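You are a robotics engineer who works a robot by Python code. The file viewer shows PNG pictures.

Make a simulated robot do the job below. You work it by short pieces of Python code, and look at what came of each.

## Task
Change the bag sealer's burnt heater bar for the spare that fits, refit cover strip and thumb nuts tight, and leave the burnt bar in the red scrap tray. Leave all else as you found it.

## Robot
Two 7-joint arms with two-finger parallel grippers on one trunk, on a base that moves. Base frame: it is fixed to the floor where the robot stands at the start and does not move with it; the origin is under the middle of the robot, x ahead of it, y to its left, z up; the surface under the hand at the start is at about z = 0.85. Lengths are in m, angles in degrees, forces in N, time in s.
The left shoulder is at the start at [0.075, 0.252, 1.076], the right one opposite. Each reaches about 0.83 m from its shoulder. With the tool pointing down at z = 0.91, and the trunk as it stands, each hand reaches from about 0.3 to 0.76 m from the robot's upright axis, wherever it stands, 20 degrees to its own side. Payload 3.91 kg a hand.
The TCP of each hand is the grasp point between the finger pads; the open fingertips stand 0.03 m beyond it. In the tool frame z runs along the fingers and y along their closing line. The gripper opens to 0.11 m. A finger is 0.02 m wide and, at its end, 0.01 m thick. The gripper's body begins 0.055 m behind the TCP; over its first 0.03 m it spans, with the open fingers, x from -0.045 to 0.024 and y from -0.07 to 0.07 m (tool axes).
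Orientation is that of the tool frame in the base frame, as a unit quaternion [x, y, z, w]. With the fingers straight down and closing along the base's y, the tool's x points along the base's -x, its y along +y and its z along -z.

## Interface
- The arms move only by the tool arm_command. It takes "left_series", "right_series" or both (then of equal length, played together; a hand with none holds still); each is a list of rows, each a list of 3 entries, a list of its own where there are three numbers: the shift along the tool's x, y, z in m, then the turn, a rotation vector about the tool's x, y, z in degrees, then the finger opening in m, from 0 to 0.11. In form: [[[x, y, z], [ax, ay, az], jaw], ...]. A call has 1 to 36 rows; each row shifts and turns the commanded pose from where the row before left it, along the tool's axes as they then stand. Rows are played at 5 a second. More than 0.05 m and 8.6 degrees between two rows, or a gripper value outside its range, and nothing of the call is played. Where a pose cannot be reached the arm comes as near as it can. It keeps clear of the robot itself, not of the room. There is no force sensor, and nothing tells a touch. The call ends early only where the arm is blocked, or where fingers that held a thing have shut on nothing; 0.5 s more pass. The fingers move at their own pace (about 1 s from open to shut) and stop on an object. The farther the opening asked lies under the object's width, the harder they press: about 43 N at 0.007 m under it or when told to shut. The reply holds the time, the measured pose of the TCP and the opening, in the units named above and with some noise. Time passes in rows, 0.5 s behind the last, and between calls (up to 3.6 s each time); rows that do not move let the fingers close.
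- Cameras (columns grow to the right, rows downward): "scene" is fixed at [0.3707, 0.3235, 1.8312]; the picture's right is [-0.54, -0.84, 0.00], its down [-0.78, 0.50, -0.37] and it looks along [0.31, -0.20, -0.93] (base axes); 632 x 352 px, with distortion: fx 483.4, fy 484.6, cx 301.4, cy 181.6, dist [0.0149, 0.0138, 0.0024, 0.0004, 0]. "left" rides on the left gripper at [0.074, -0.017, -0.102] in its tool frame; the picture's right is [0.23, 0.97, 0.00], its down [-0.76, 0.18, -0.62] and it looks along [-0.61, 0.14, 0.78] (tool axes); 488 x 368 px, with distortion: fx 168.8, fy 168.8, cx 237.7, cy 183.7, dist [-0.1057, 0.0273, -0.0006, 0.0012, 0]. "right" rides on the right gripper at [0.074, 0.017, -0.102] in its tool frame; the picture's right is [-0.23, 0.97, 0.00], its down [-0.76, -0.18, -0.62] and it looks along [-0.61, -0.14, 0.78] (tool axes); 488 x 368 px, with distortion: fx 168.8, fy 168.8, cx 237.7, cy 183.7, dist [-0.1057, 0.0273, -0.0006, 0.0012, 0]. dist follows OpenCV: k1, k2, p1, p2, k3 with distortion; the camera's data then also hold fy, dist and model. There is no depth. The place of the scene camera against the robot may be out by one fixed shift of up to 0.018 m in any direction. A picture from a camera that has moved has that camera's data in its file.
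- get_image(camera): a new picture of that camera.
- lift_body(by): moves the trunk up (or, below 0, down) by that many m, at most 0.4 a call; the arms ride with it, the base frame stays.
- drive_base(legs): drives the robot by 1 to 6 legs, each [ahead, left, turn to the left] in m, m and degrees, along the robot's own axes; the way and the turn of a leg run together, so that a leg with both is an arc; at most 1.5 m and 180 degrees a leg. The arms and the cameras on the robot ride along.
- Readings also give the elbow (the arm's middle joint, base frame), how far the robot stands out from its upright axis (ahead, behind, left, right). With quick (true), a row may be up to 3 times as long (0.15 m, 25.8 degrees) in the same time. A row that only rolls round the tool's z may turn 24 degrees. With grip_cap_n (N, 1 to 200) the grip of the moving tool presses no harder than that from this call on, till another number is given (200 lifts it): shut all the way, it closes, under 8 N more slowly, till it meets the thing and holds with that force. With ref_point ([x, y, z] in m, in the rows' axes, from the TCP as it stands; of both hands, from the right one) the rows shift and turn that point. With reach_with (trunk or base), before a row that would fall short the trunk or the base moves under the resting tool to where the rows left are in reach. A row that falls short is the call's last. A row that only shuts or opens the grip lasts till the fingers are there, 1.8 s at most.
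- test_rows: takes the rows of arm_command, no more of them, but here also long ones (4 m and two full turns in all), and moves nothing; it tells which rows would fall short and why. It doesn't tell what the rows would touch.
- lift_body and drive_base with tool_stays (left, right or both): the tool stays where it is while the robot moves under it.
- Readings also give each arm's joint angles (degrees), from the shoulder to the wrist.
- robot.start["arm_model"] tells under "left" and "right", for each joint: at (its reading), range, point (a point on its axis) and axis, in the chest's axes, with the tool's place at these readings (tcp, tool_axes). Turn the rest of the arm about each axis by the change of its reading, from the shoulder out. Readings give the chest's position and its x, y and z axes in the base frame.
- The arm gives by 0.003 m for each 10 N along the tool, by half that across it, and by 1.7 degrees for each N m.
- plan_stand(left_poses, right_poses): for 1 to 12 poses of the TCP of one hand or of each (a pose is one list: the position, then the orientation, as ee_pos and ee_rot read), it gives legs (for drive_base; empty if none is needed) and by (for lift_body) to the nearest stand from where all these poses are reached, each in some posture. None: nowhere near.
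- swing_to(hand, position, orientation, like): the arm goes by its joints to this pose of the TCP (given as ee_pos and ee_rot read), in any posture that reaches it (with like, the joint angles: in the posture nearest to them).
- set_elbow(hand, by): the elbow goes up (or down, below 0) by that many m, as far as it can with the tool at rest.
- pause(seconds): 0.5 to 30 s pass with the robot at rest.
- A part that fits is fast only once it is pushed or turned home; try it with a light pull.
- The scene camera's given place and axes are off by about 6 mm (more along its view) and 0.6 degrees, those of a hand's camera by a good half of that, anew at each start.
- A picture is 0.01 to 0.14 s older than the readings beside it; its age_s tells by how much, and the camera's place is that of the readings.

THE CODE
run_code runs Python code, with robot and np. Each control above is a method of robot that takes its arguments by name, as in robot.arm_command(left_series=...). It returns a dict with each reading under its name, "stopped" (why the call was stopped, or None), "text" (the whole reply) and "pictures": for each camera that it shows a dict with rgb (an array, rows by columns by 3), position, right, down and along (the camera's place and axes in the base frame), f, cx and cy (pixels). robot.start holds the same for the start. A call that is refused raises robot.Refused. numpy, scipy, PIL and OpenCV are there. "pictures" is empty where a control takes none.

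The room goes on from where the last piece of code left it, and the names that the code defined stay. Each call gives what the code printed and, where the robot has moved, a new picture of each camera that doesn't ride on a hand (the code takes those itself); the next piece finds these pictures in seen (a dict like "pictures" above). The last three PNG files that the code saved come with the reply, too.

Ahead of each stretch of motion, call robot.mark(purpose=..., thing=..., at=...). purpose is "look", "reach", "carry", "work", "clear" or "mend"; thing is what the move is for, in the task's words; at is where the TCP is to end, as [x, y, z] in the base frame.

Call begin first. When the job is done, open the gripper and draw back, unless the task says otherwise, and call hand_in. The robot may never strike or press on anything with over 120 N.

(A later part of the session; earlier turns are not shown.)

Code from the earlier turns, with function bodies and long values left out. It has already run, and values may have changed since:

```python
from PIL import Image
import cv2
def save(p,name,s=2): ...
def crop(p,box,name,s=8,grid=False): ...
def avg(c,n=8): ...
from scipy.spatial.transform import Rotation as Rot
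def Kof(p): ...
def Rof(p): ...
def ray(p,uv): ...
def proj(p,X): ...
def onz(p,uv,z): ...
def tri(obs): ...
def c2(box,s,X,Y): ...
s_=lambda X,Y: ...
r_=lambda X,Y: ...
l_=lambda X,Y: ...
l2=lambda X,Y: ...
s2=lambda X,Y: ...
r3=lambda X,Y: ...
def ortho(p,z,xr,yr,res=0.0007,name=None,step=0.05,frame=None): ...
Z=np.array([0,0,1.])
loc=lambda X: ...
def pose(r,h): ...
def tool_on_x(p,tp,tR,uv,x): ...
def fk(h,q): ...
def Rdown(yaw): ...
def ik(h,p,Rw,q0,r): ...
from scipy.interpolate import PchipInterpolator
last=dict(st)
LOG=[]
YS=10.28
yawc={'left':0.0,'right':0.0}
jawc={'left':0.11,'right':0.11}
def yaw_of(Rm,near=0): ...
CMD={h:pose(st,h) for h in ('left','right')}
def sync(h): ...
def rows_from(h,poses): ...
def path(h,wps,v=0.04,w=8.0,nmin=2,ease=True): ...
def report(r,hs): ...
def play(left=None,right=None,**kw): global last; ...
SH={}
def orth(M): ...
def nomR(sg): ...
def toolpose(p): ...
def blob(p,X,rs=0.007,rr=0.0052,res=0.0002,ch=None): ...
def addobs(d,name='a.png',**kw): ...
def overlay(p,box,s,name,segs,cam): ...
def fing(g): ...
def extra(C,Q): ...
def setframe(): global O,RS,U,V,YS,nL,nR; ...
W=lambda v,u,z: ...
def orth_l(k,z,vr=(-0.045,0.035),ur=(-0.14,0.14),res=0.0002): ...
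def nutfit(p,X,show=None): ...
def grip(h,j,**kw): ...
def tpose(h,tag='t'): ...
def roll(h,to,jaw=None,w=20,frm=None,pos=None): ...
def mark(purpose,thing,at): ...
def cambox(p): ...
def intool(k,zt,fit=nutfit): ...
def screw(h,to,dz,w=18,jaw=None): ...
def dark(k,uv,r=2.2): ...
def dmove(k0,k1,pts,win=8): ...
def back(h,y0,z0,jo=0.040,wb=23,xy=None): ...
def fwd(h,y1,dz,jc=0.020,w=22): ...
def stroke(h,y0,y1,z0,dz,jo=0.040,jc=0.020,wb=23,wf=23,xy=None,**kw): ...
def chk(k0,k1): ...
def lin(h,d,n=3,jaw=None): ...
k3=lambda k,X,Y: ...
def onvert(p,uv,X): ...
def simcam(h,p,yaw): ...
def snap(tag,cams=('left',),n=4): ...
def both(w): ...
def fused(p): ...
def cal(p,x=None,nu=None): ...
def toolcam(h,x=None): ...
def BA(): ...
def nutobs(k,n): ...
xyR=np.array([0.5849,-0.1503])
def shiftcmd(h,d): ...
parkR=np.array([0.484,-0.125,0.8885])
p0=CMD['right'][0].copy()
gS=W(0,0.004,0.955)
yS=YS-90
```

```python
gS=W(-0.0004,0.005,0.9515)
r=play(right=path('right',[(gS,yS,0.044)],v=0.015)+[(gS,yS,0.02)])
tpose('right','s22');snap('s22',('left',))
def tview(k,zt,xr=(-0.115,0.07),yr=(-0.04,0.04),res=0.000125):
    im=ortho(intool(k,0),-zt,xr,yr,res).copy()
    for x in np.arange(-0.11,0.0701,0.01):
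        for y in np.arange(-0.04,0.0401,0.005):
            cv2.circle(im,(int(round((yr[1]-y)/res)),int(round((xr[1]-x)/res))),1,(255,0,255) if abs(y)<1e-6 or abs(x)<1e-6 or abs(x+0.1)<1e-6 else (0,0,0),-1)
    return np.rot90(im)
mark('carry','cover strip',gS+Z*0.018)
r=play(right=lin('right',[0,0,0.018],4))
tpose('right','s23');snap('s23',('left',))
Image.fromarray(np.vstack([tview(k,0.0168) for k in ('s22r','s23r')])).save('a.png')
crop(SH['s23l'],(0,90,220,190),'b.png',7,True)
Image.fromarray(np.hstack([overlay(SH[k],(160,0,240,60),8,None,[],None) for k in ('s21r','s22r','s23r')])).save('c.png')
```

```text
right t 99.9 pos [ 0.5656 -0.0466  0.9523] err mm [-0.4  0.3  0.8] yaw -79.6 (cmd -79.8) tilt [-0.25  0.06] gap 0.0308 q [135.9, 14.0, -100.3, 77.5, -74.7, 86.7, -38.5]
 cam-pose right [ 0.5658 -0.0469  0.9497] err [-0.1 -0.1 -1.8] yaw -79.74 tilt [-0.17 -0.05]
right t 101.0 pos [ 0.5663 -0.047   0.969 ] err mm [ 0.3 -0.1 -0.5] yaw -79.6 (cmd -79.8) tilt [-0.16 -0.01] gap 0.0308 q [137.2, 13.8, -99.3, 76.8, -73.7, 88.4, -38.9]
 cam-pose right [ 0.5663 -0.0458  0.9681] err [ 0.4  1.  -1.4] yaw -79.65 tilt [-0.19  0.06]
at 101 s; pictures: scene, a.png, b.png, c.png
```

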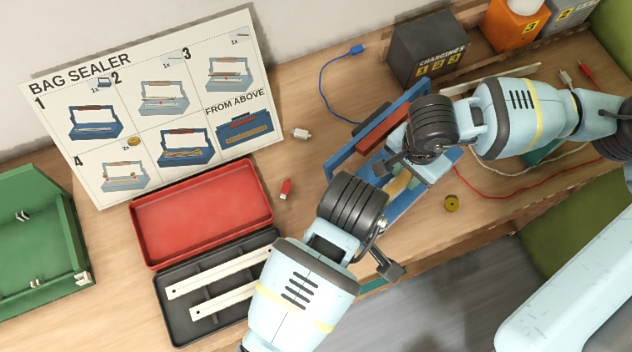

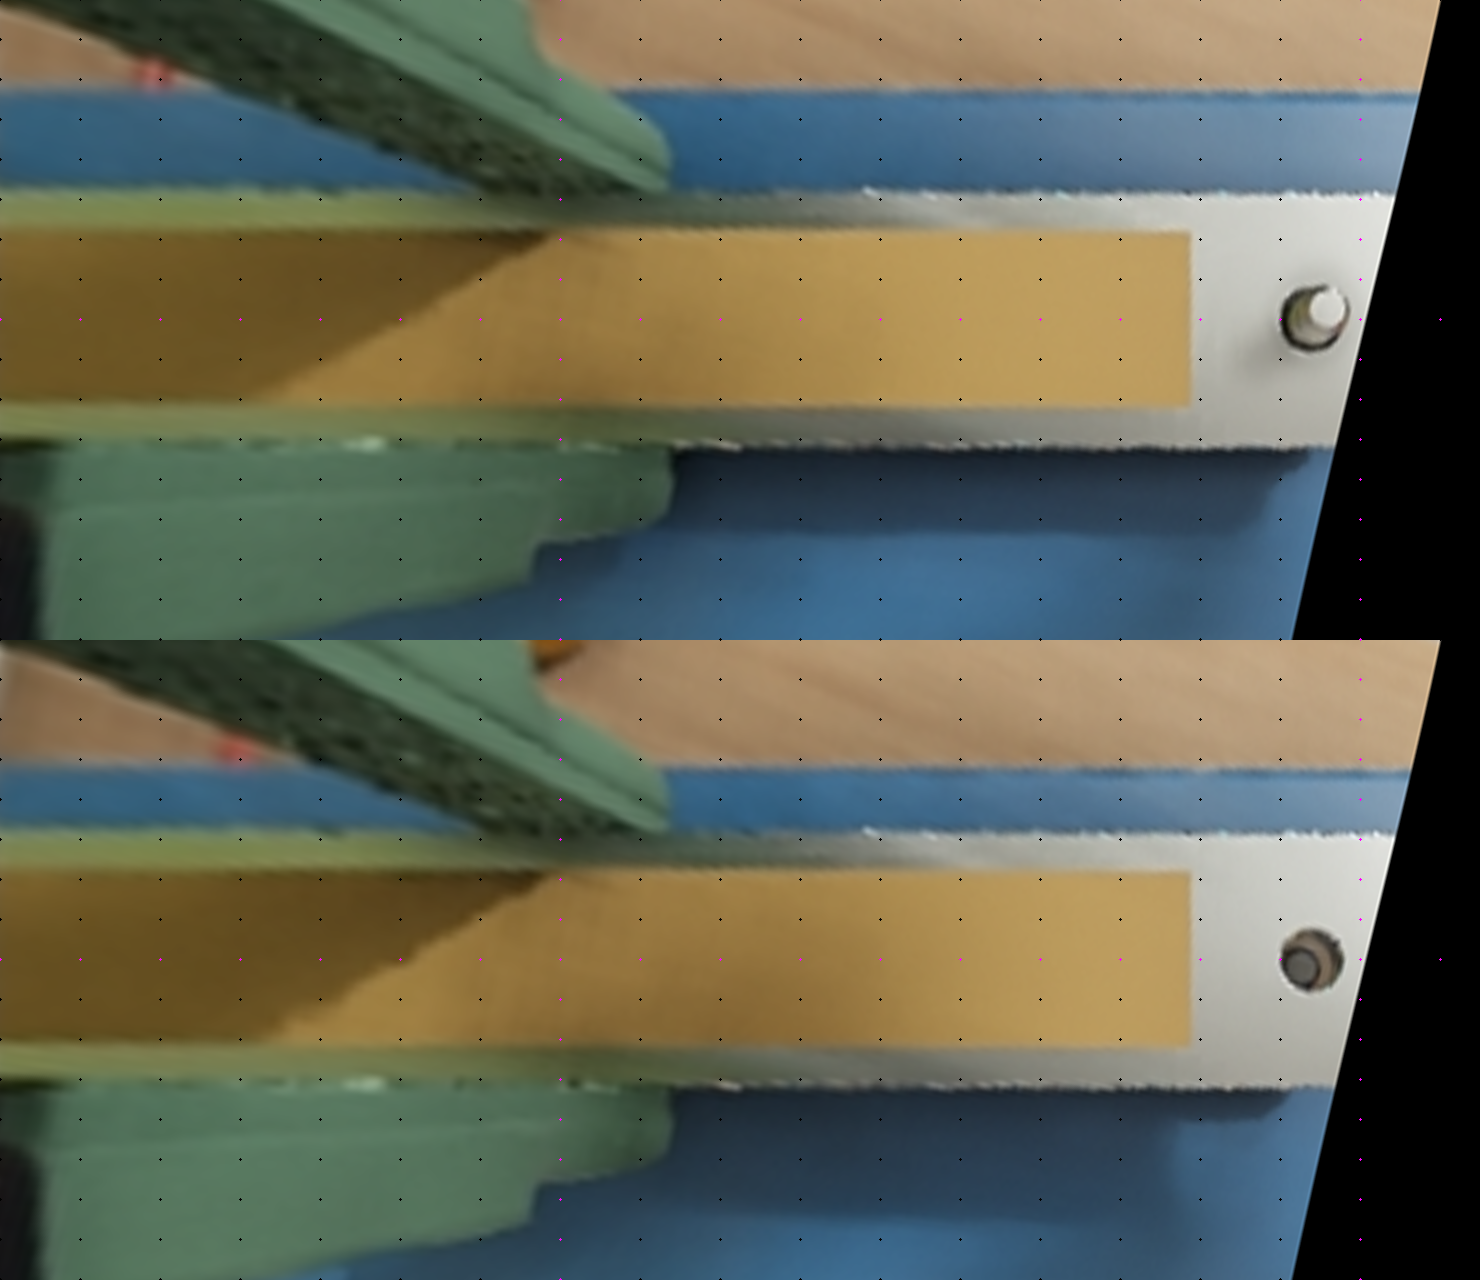

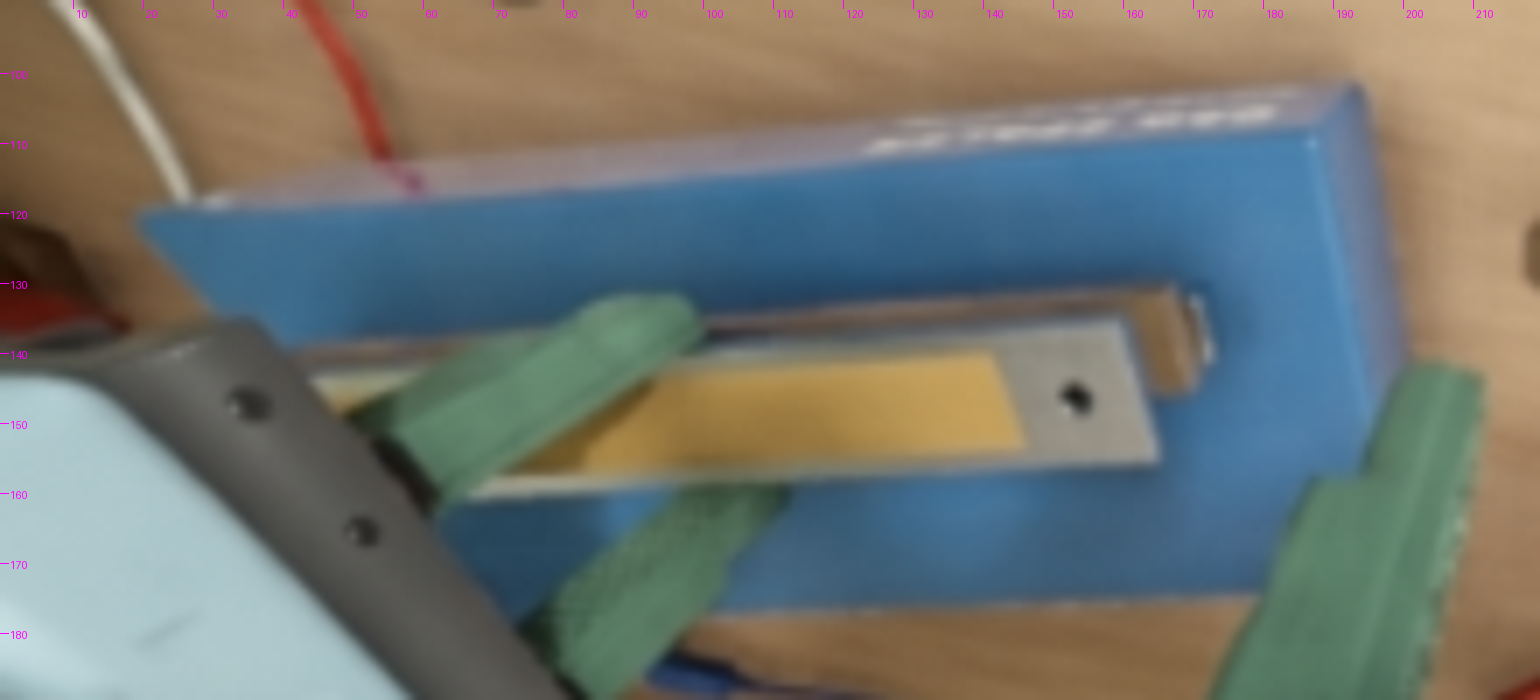

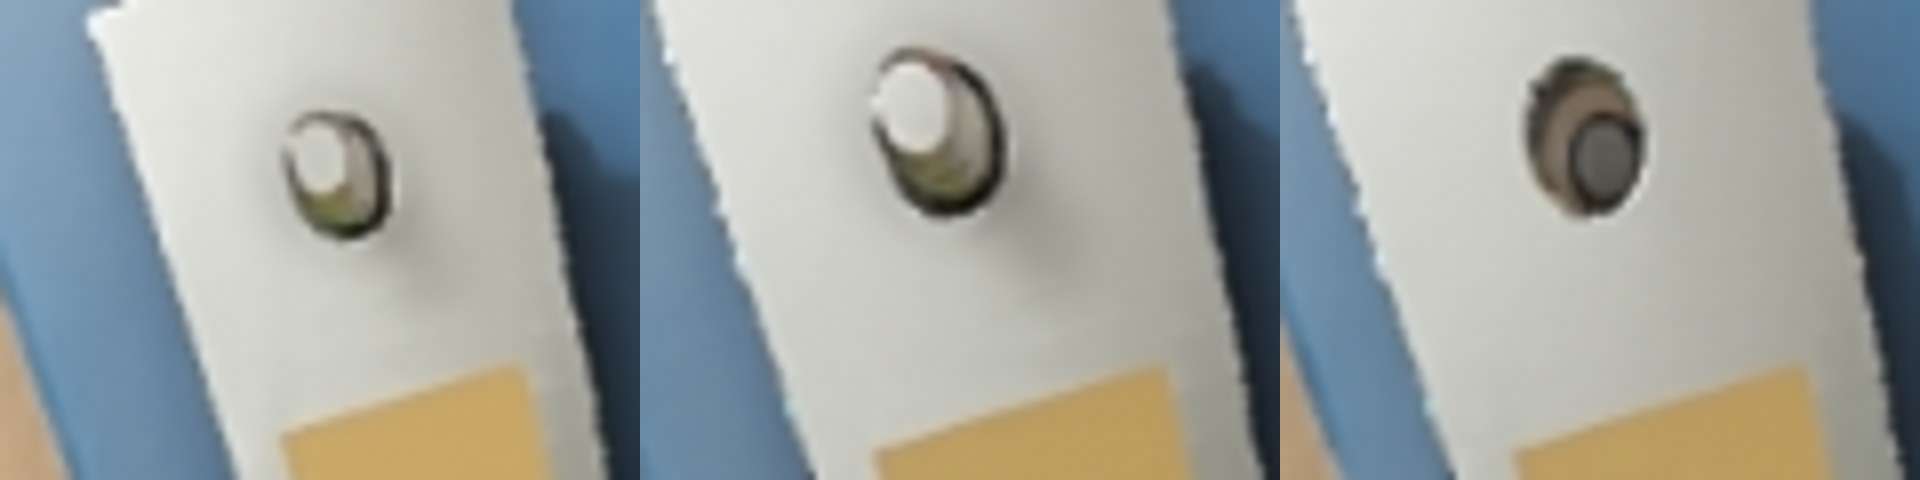

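```python
waitR=np.array([0.455,-0.255,1.04]);yB=YS+90;gB=W(0,-0.005,0.947)
print(proj(simcam('right',waitR,-5),[W(0,-.1,.93),W(0,.1,.93)]))
print('teal top',tri([k3('s0r',371,581),(cal(SH['s0s']),c2((500,70),7,645,315))]))
p0=CMD['right'][0].copy()
mark('carry','cover strip',waitR)
pr=path('right',[(p0+[-0.025,-0.01,0.035],yS,.02),(np.array([0.49,-0.18,1.035]),-45,.02),(waitR,-5,.02)],w=8.4,v=0.035)
pl=path('left',[(np.array([0.51,0.12,1.06]),45,.045),(W(-0.02,0.02,1.01),92,.042),(gB+Z*0.02,yB,.042)],w=8.4,v=0.03)
print(len(pr),len(pl),[round(float(np.linalg.norm(a[0]-b[0])),3) for a,b in zip(pl,pr+[pr[-1]]*20)])
```

```text
[[322.7122 181.2346]
 [466.8345 126.4281]]
teal top (array([ 0.4681, -0.4305,  0.9744]), [array([-0.1,  0. ]), array([-0.1,  0. ])])
13 16 [0.237, 0.233, 0.247, 0.265, 0.28, 0.292, 0.301, 0.301, 0.293, 0.283, 0.271, 0.256, 0.241, 0.235, 0.237, 0.24]
at 101 s; pictures: none, as the robot has not moved
```

```python
pr=path('right',[(p0+[-0.025,-0.01,0.035],yS+4,.02),(np.array([0.49,-0.18,1.035]),-40,.02),(waitR,3,.02)],w=8.4,v=0.035)
mark('reach','burnt heater bar',gB)
r=play(left=pl,right=pr)
tpose('left','s24');tpose('right','s24');snap('s24',('scene',))
save(SH['s24l'],'a.png',3);crop(SH['s24r'],(268,90,488,230),'b.png',7,True)
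Image.fromarray(np.vstack([orth_l(k,0.931) for k in ('s24l','s24r','s23l')])).save('c.png')
```

```text
left t 104.6 pos [ 0.5673 -0.0559  0.9655] err mm [-0.8  0.7 -1.5] yaw 100.1 (cmd 100.2) tilt [-0.09  0.07] gap 0.0421 q [137.4, -4.1, -101.8, 59.1, -69.7, 87.6, -18.8]
right t 104.6 pos [ 0.455  -0.2559  1.0402] err mm [ 0.  -0.9  0.2] yaw 3.1 (cmd 3.0) tilt [-0.11 -0.35] gap 0.0308 q [142.5, 53.1, -88.5, 111.3, -71.3, 102.5, -122.6]
 cam-pose left [ 0.5682 -0.0546  0.9643] err [ 0.1  2.  -2.7] yaw 100.21 tilt [-0.11  0.1 ]
 cam-pose right [ 0.4556 -0.256   1.0393] err [ 0.6 -1.  -0.7] yaw 2.92 tilt [-0.04 -0.25]
at 105 s; pictures: scene, a.png, b.png, c.png
```

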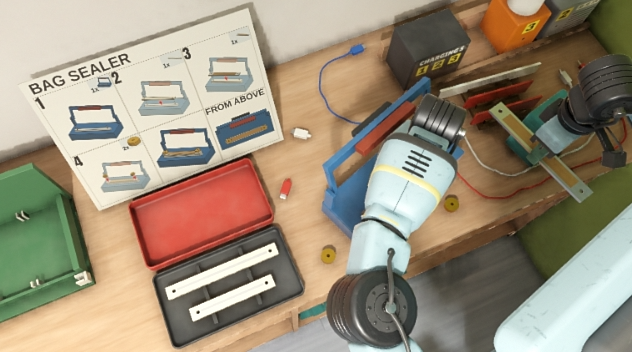

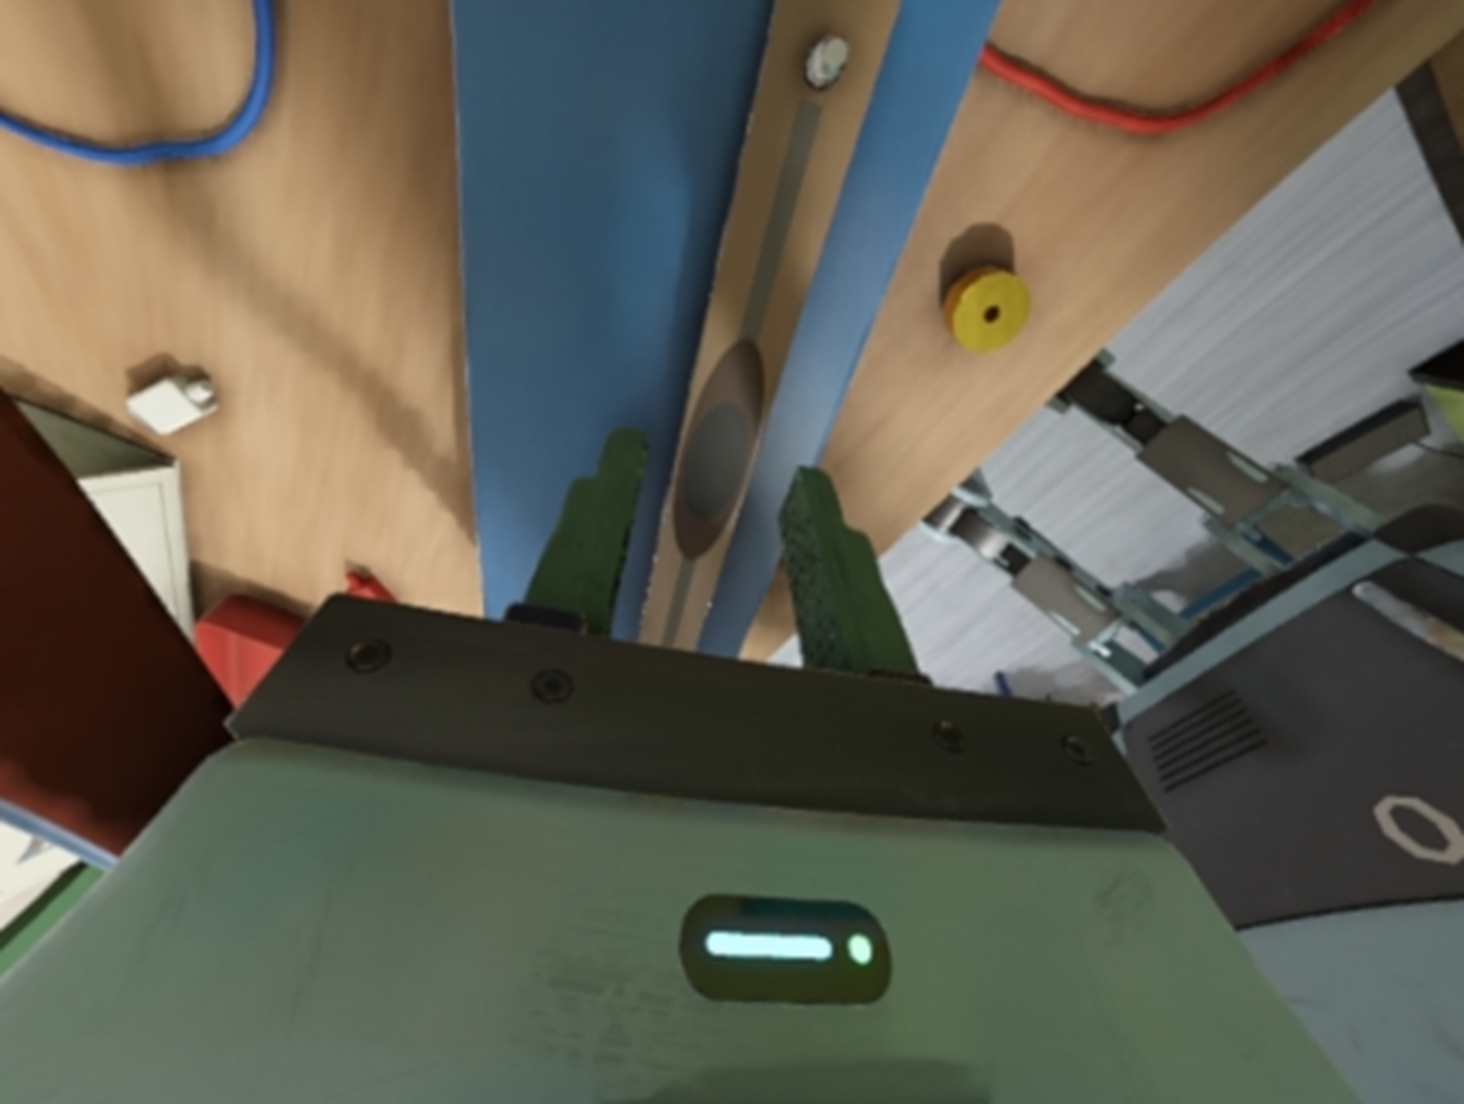

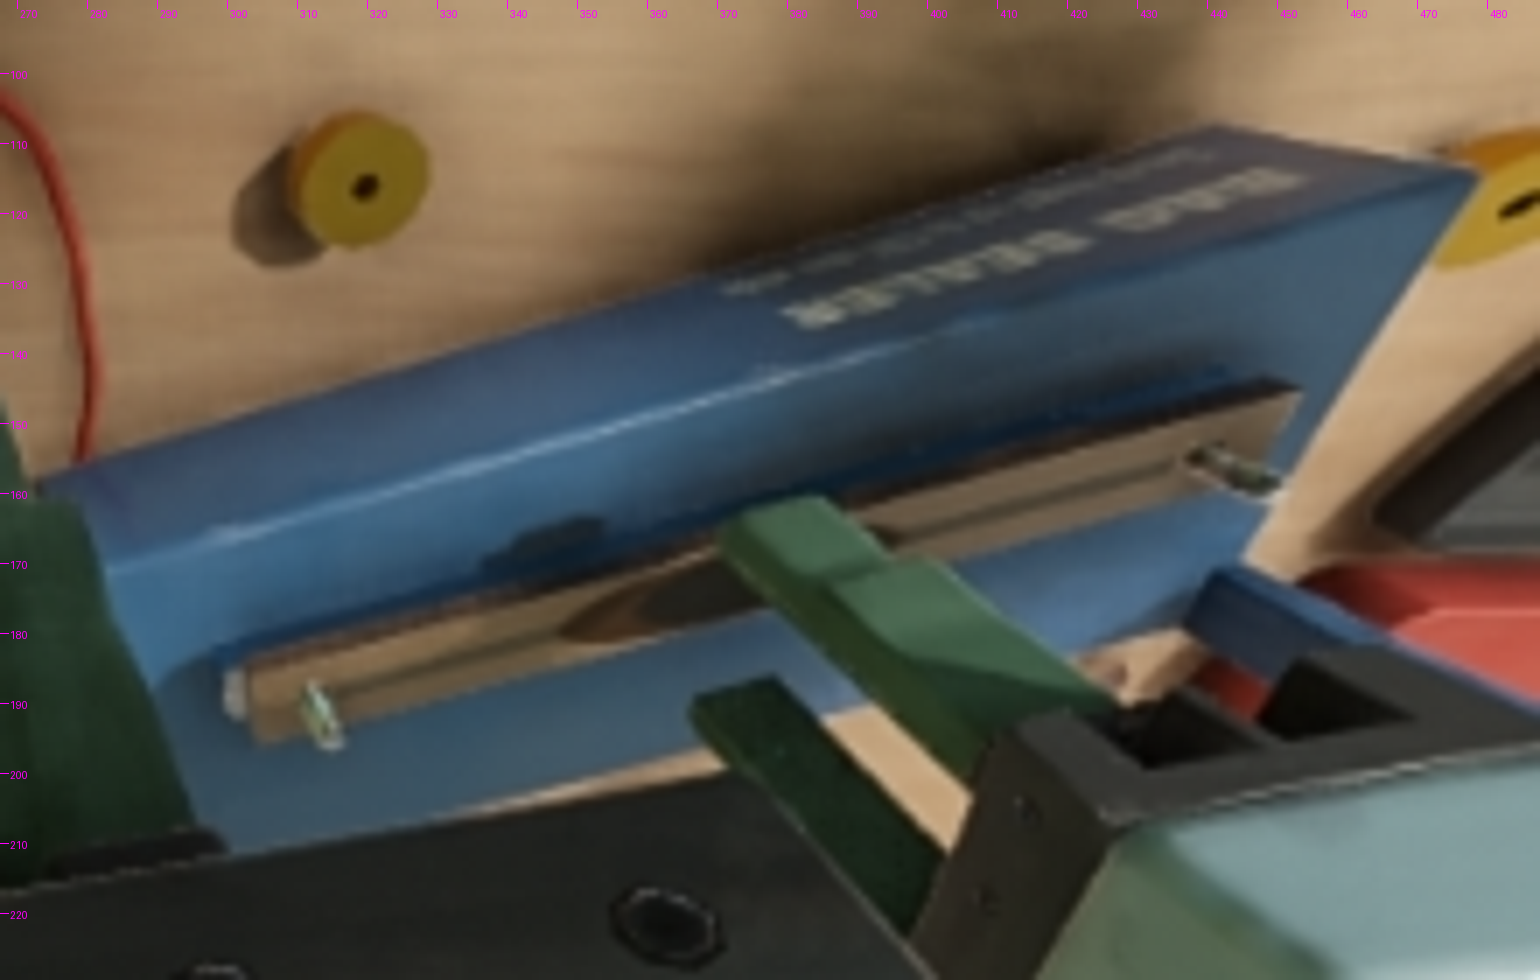

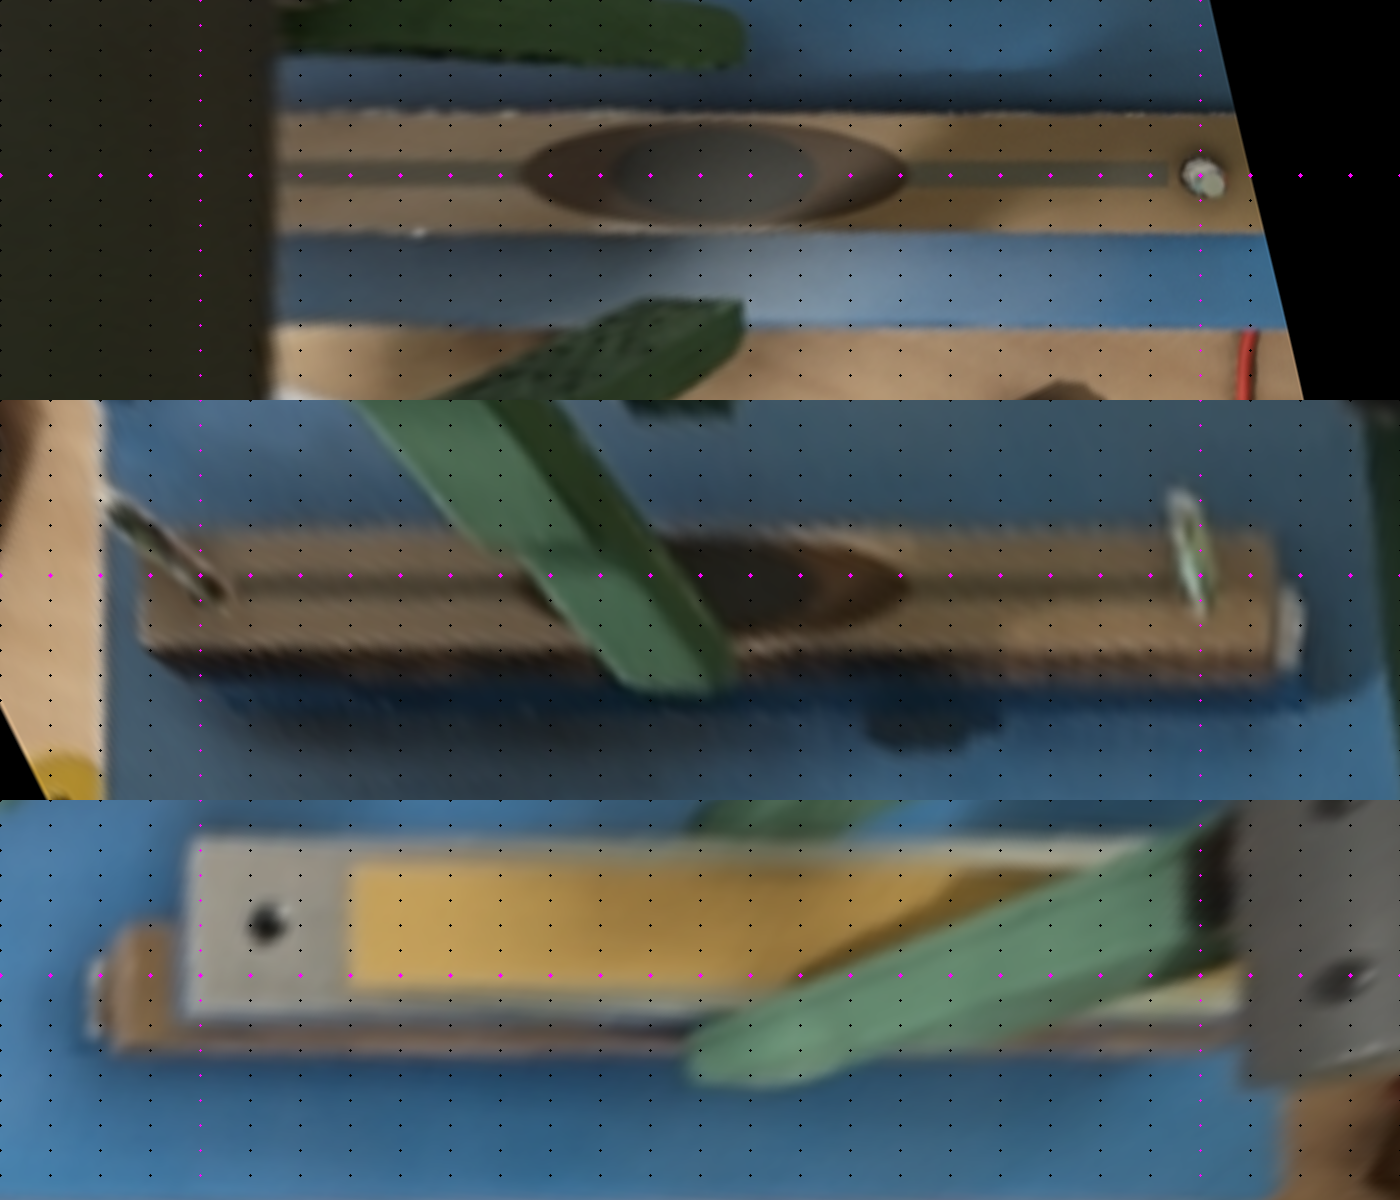

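```python
shiftcmd('left',[-0.0003,0.001,-0.0016])
gB=W(0.0002,-0.005,0.947)
r=play(left=path('left',[(gB,yB,0.040)],v=0.015)+[(gB,yB,0.012)])
tpose('left','s25');snap('s25',('right',))
mark('carry','burnt heater bar',gB+Z*0.03)
r=play(left=lin('left',[0,0,0.030],5))
tpose('left','s26');snap('s26',('right','scene'))
Image.fromarray(np.vstack([tview(k,0.0183) for k in ('s25l','s26l')])).save('a.png')
crop(SH['s26r'],(268,110,488,230),'b.png',7,True)
q=cal(SH['s24s'])
for z in (0.858,0.885): print([onz(q,c2((120,150),7,*uv),z) for uv in ((105,405),(895,100),(60,385),(905,50),(205,850),(1085,490))])
print(tri([(cal(SH['s0l']),l2(165,1008)[1]),(q,c2((120,150),7,905,50)),k3('s1l',968,584)]))
print('poster top',tri([k3('s0s',745,30),k3('s0s',745,30)])if 0 else [onz(*k3('s0s',745,30),z) for z in (1.0,1.1)])
print(robot.test_rows(left_series=rows_from('left',[(np.array([0.54,0,1.03]),100,.012),(np.array([0.55,0.27,1.03]),85,.012),(np.array([0.735,0.335,0.96]),80.5,.012),(np.array([0.735,0.335,0.885]),80.5,.012)]))['text'])
```

```text
left t 106.0 pos [ 0.5672 -0.0574  0.9488] err mm [-1.1 -0.8  1.8] yaw 100.1 (cmd 100.2) tilt [-0.18  0.15] gap 0.0233 q [135.9, -4.2, -102.5, 59.6, -70.7, 86.0, -18.4]
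 cam-pose left [ 0.5684 -0.0569  0.9477] err [ 0.  -0.3  0.7] yaw 100.06 tilt [-0.09  0.11]
left t 107.4 pos [ 0.5673 -0.0586  0.978 ] err mm [-1. -2.  1.] yaw 100.1 (cmd 100.2) tilt [-0.18  0.15] gap 0.023 q [138.2, -4.7, -100.8, 57.6, -69.4, 89.1, -19.4]
 cam-pose left [ 0.568  -0.0575  0.9781] err [-0.3 -0.9  1.1] yaw 100.12 tilt [-0.15  0.04]
[array([0.8391, 0.4359, 0.858 ]), array([0.7973, 0.1862, 0.858 ]), array([0.8522, 0.4445, 0.858 ]), array([0.8105, 0.1748, 0.858 ]), array([0.702 , 0.4696, 0.858 ]), array([0.6572, 0.2028, 0.858 ])]
[array([0.8261, 0.4328, 0.885 ]), array([0.7855, 0.19  , 0.885 ]), array([0.8388, 0.4412, 0.885 ]), array([0.7982, 0.179 , 0.885 ]), array([0.6928, 0.4656, 0.885 ]), array([0.6492, 0.2062, 0.885 ])]
(array([0.7999, 0.1793, 0.8799]), [array([-0.1, -0.2]), array([-0.3,  0.5]), array([-0.2,  0.6])])
poster top [array([1.046 , 0.0227, 1.    ]), array([0.9642, 0.0593, 1.1   ])]
left hand would fall short: row 3, 4 (row 3: the arm is stretched; short by 0.03 m and 1.0 degrees; no clear posture reaches the last pose from here; it does with the base 0.1 m ahead and 0.0 to the left; it does with the tool turned by [-5.0, -30.0, 0.0] degrees about the base axes; with reach_with the robot looks for a place from which the rows are in reach)
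at 107 s; pictures: scene, a.png, b.png
```

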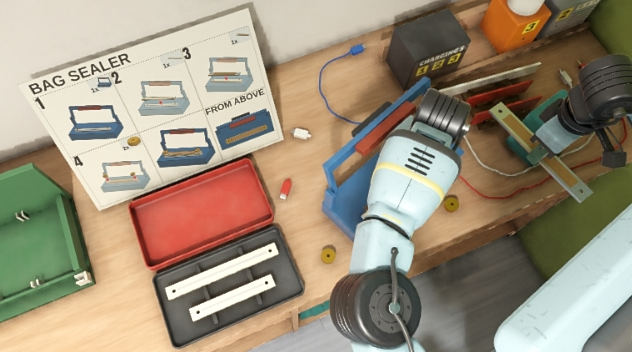

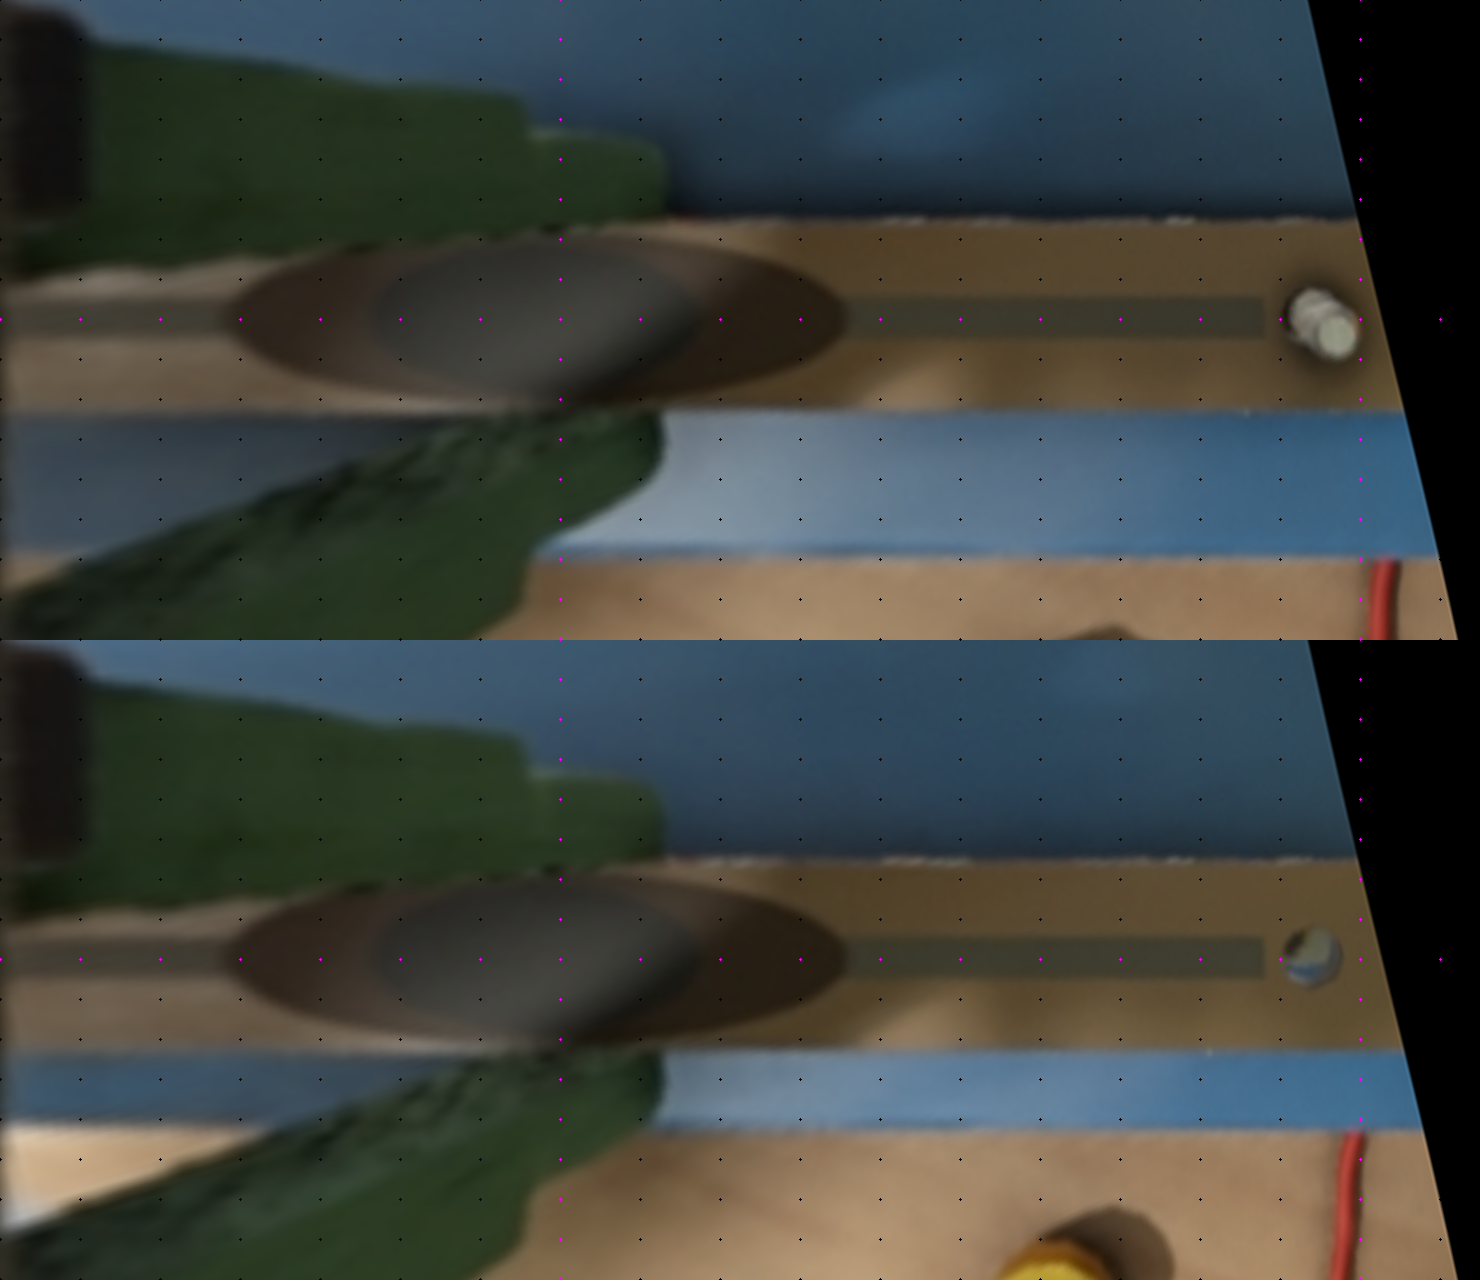

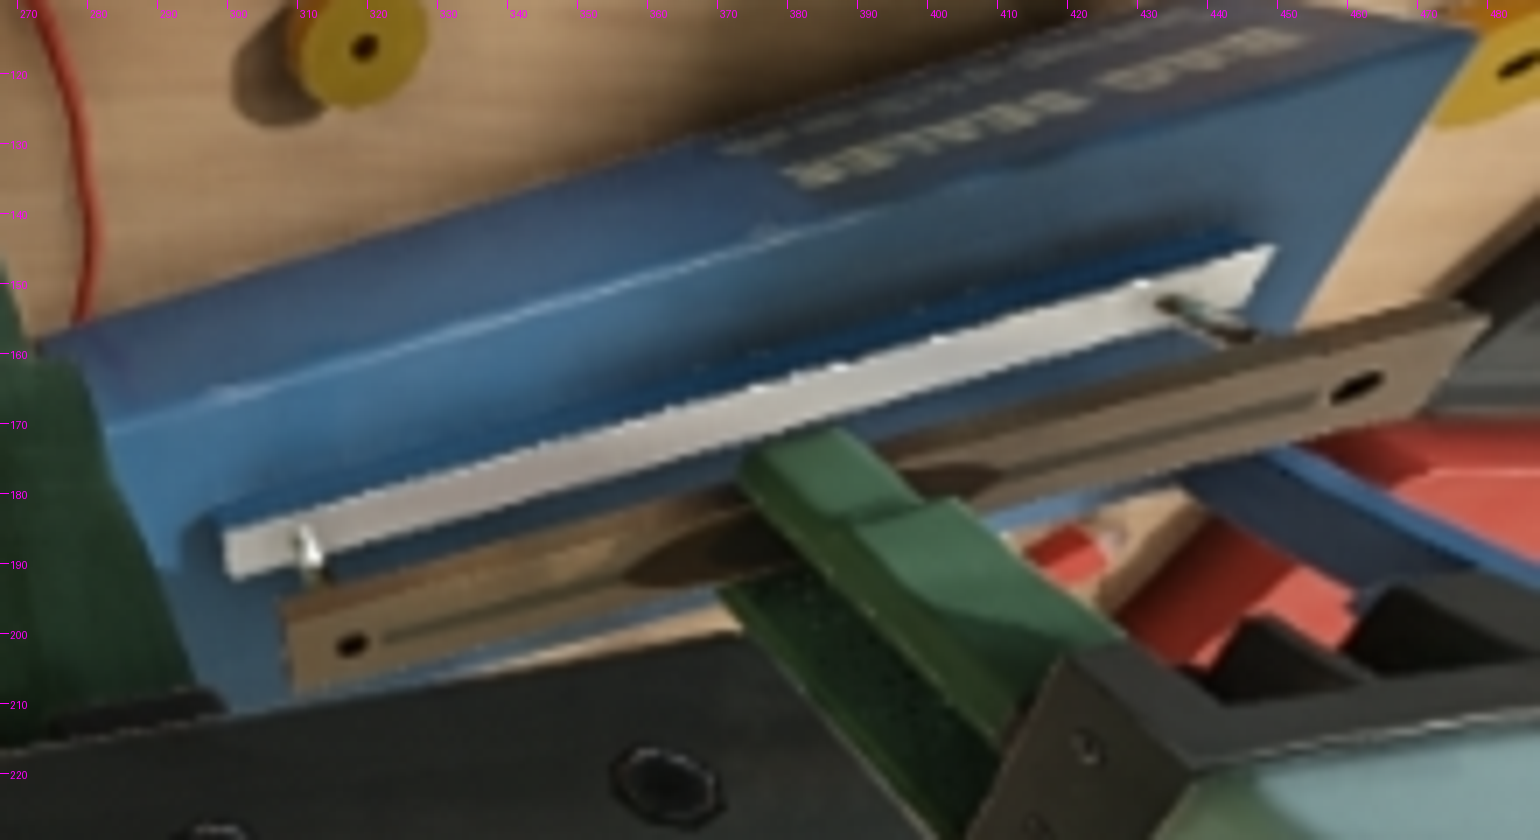

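```python
tiltc={'left':0.,'right':0.}
def Rt(y,t=0): return Rdown(y)@Rot.from_euler('x',t,degrees=True).as_matrix()
def rows_from(h,poses):
    p,Rm=CMD[h];rows=[]
    for q,y,j,*t in poses:
        Rn=Rt(y,*t)
        rows.append([[float(x) for x in Rm.T@(q-p)],[float(x) for x in np.degrees(Rot.from_matrix(Rm.T@Rn).as_rotvec())],float(np.clip(j,0,0.11))]);p,Rm=q,Rn
    return rows
def path(h,wps,v=0.04,w=8.0,nmin=2,ease=True):
    A=np.array([np.r_[CMD[h][0],yawc[h],jawc[h],tiltc[h]]]+[np.r_[p,y,j,t[0] if t else 0] for p,y,j,*t in wps])
    cost=lambda D:np.maximum(np.linalg.norm(D[:,:3],axis=1)/v,np.hypot(D[:,3],D[:,5])/w)+1e-6
    s=np.r_[0,np.cumsum(cost(np.diff(A,axis=0)))]
    B=PchipInterpolator(s,A)(np.linspace(0,s[-1],600))
    s=np.r_[0,np.cumsum(cost(np.diff(B,axis=0)))]
    n=max(nmin,int(np.ceil(s[-1]+(1.6 if ease else 0))))
    sp=np.ones(n)
    if ease and n>=4: sp[0]=.55;sp[-1]=.35;sp[-2]=.7
    t=np.cumsum(sp)/sp.sum()*s[-1]
    Q=np.array([np.interp(t,s,B[:,i]) for i in range(6)]).T
    return [(q[:3],q[3],q[4],q[5]) for q in Q]
def play(left=None,right=None,**kw):
    global last
    D={h:list(x) for h,x in (('left',left),('right',right)) if x}
    n=max(len(x) for x in D.values())
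    for h in D: D[h]+= [D[h][-1]]*(n-len(D[h]))
    for i in range(0,n,36):
        r=robot.arm_command(**{h+'_series':rows_from(h,x[i:i+36]) for h,x in D.items()},**kw); last=r; LOG.append(r)
        for h,x in D.items():
            q,y,j,*t=x[i:i+36][-1];CMD[h]=(np.array(q),Rt(y,*t));yawc[h]=y;jawc[h]=j;tiltc[h]=t[0] if t else 0.
        if r['stopped']: break
    report(r,D.keys());return r
RT=Rot.from_euler('z',-9.5,degrees=True).as_matrix();OT=np.array([0.747,0.323,0])
ortho(cal(SH['s26s']),0.88,(-0.24,0.11),(-0.18,0.18),0.0003,'a.png',0.02,(OT,RT))
q=cal(SH['s24r']);print(onvert(q,c2((268,90),7,1220,125),W(-.04,.15,0)),onvert(q,c2((268,90),7,38,480),W(-.04,-.15,0)),onvert(q,c2((268,90),7,1480,173),W(-.04,.15,0)),onvert(q,c2((268,90),7,108,573),W(-.04,-.15,0)))
dropT=np.array([0.712,0.3228,0.889])
wp=[(np.array([0.552,0.0,0.998]),100,.012),(np.array([0.55,0.18,0.995]),92,.012),(np.array([0.62,0.30,0.97]),83,.012,4),(np.array([0.70,0.324,0.935]),80.5,.012,9),(dropT,80.5,.012,9)]
print(robot.test_rows(left_series=rows_from('left',path('left',wp)))['text'])
print(ik('left',dropT,Rt(80.5,9),np.array(last['left_joint angles']),last))
```

```text
[0.5025 0.0883 0.86  ] [ 0.5539 -0.2037  0.8611] [0.5028 0.0882 0.907 ] [ 0.5515 -0.1955  0.9112]
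every row is in reach
(array([ 127.5,   28.3, -105.6,   45.8,  -78.3,   75.7,  -83.2]), np.float64(0.0))
at 107 s; pictures: scene, a.png
```

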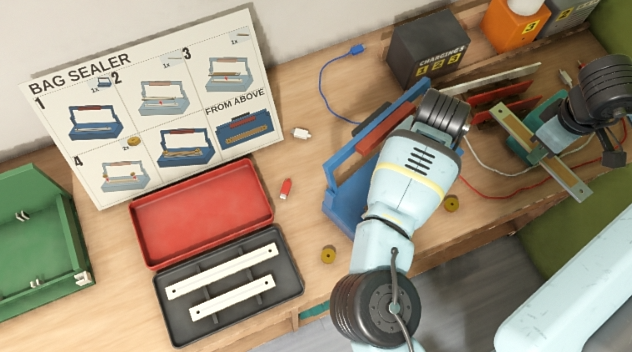

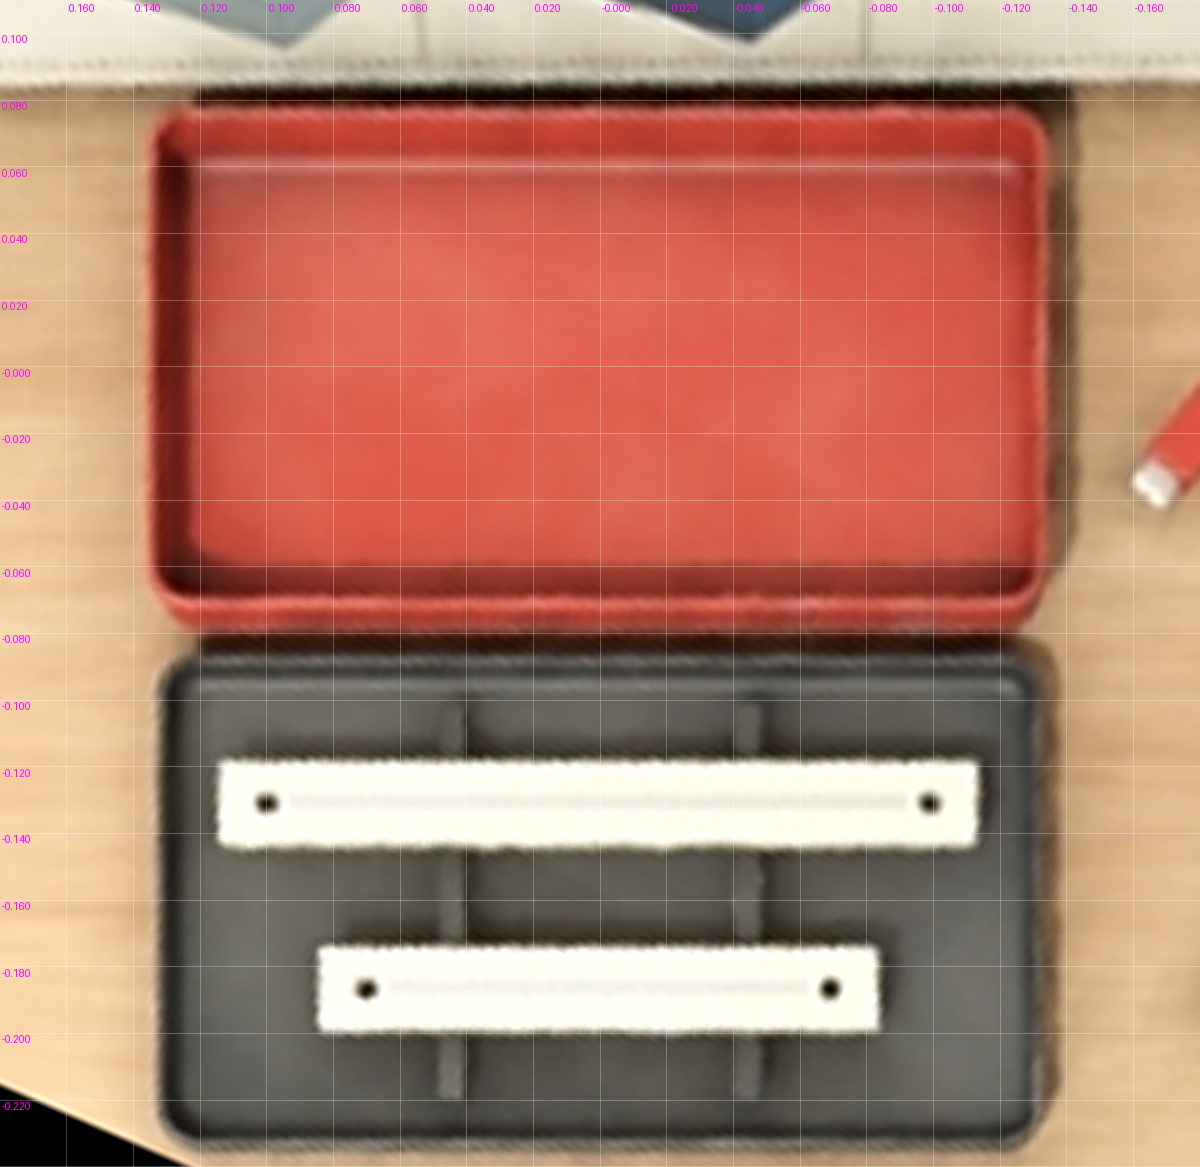

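```python
dropT=OT+RT@np.array([-0.027,-0.006,0.891])
wp=[(np.array([0.552,0.0,0.998]),100,.012),(np.array([0.55,0.18,0.995]),92,.012),(np.array([0.62,0.30,0.97]),83,.012,4),(np.array([0.706,0.3225,0.935]),80.5,.012,9),(dropT+Z*0.006,80.5,.012,9)]
ps=path('left',wp)+[(dropT+Z*0.002,80.5,.012,9),(dropT,80.5,.012,9)]
t=robot.test_rows(left_series=rows_from('left',ps))['text'];print(t)
if t.startswith('every'):
    mark('carry','burnt heater bar',dropT)
    r=play(left=ps);tpose('left','s27');snap('s27',('right','scene'))
    save(SH['s27l'],'a.png',3);crop(SH['s27r'],(268,110,488,230),'b.png',7,True)
    Image.fromarray(np.vstack([tview(k,0.0183) for k in ('s26l','s27l')])).save('c.png')
```

```text
every row is in reach
left t 111.1 pos [0.7202 0.3216 0.8928] err mm [0.8 0.1 1.8] yaw 80.5 (cmd 80.5) tilt [ 8.72 -1.46] gap 0.023 q [126.1, 26.1, -101.8, 41.0, -80.6, 77.9, -85.3]
 cam-pose left [0.722  0.32   0.8921] err [ 2.7 -1.5  1.1] yaw 80.32 tilt [ 8.79 -1.59]
at 111 s; pictures: scene, a.png, b.png, c.png
```

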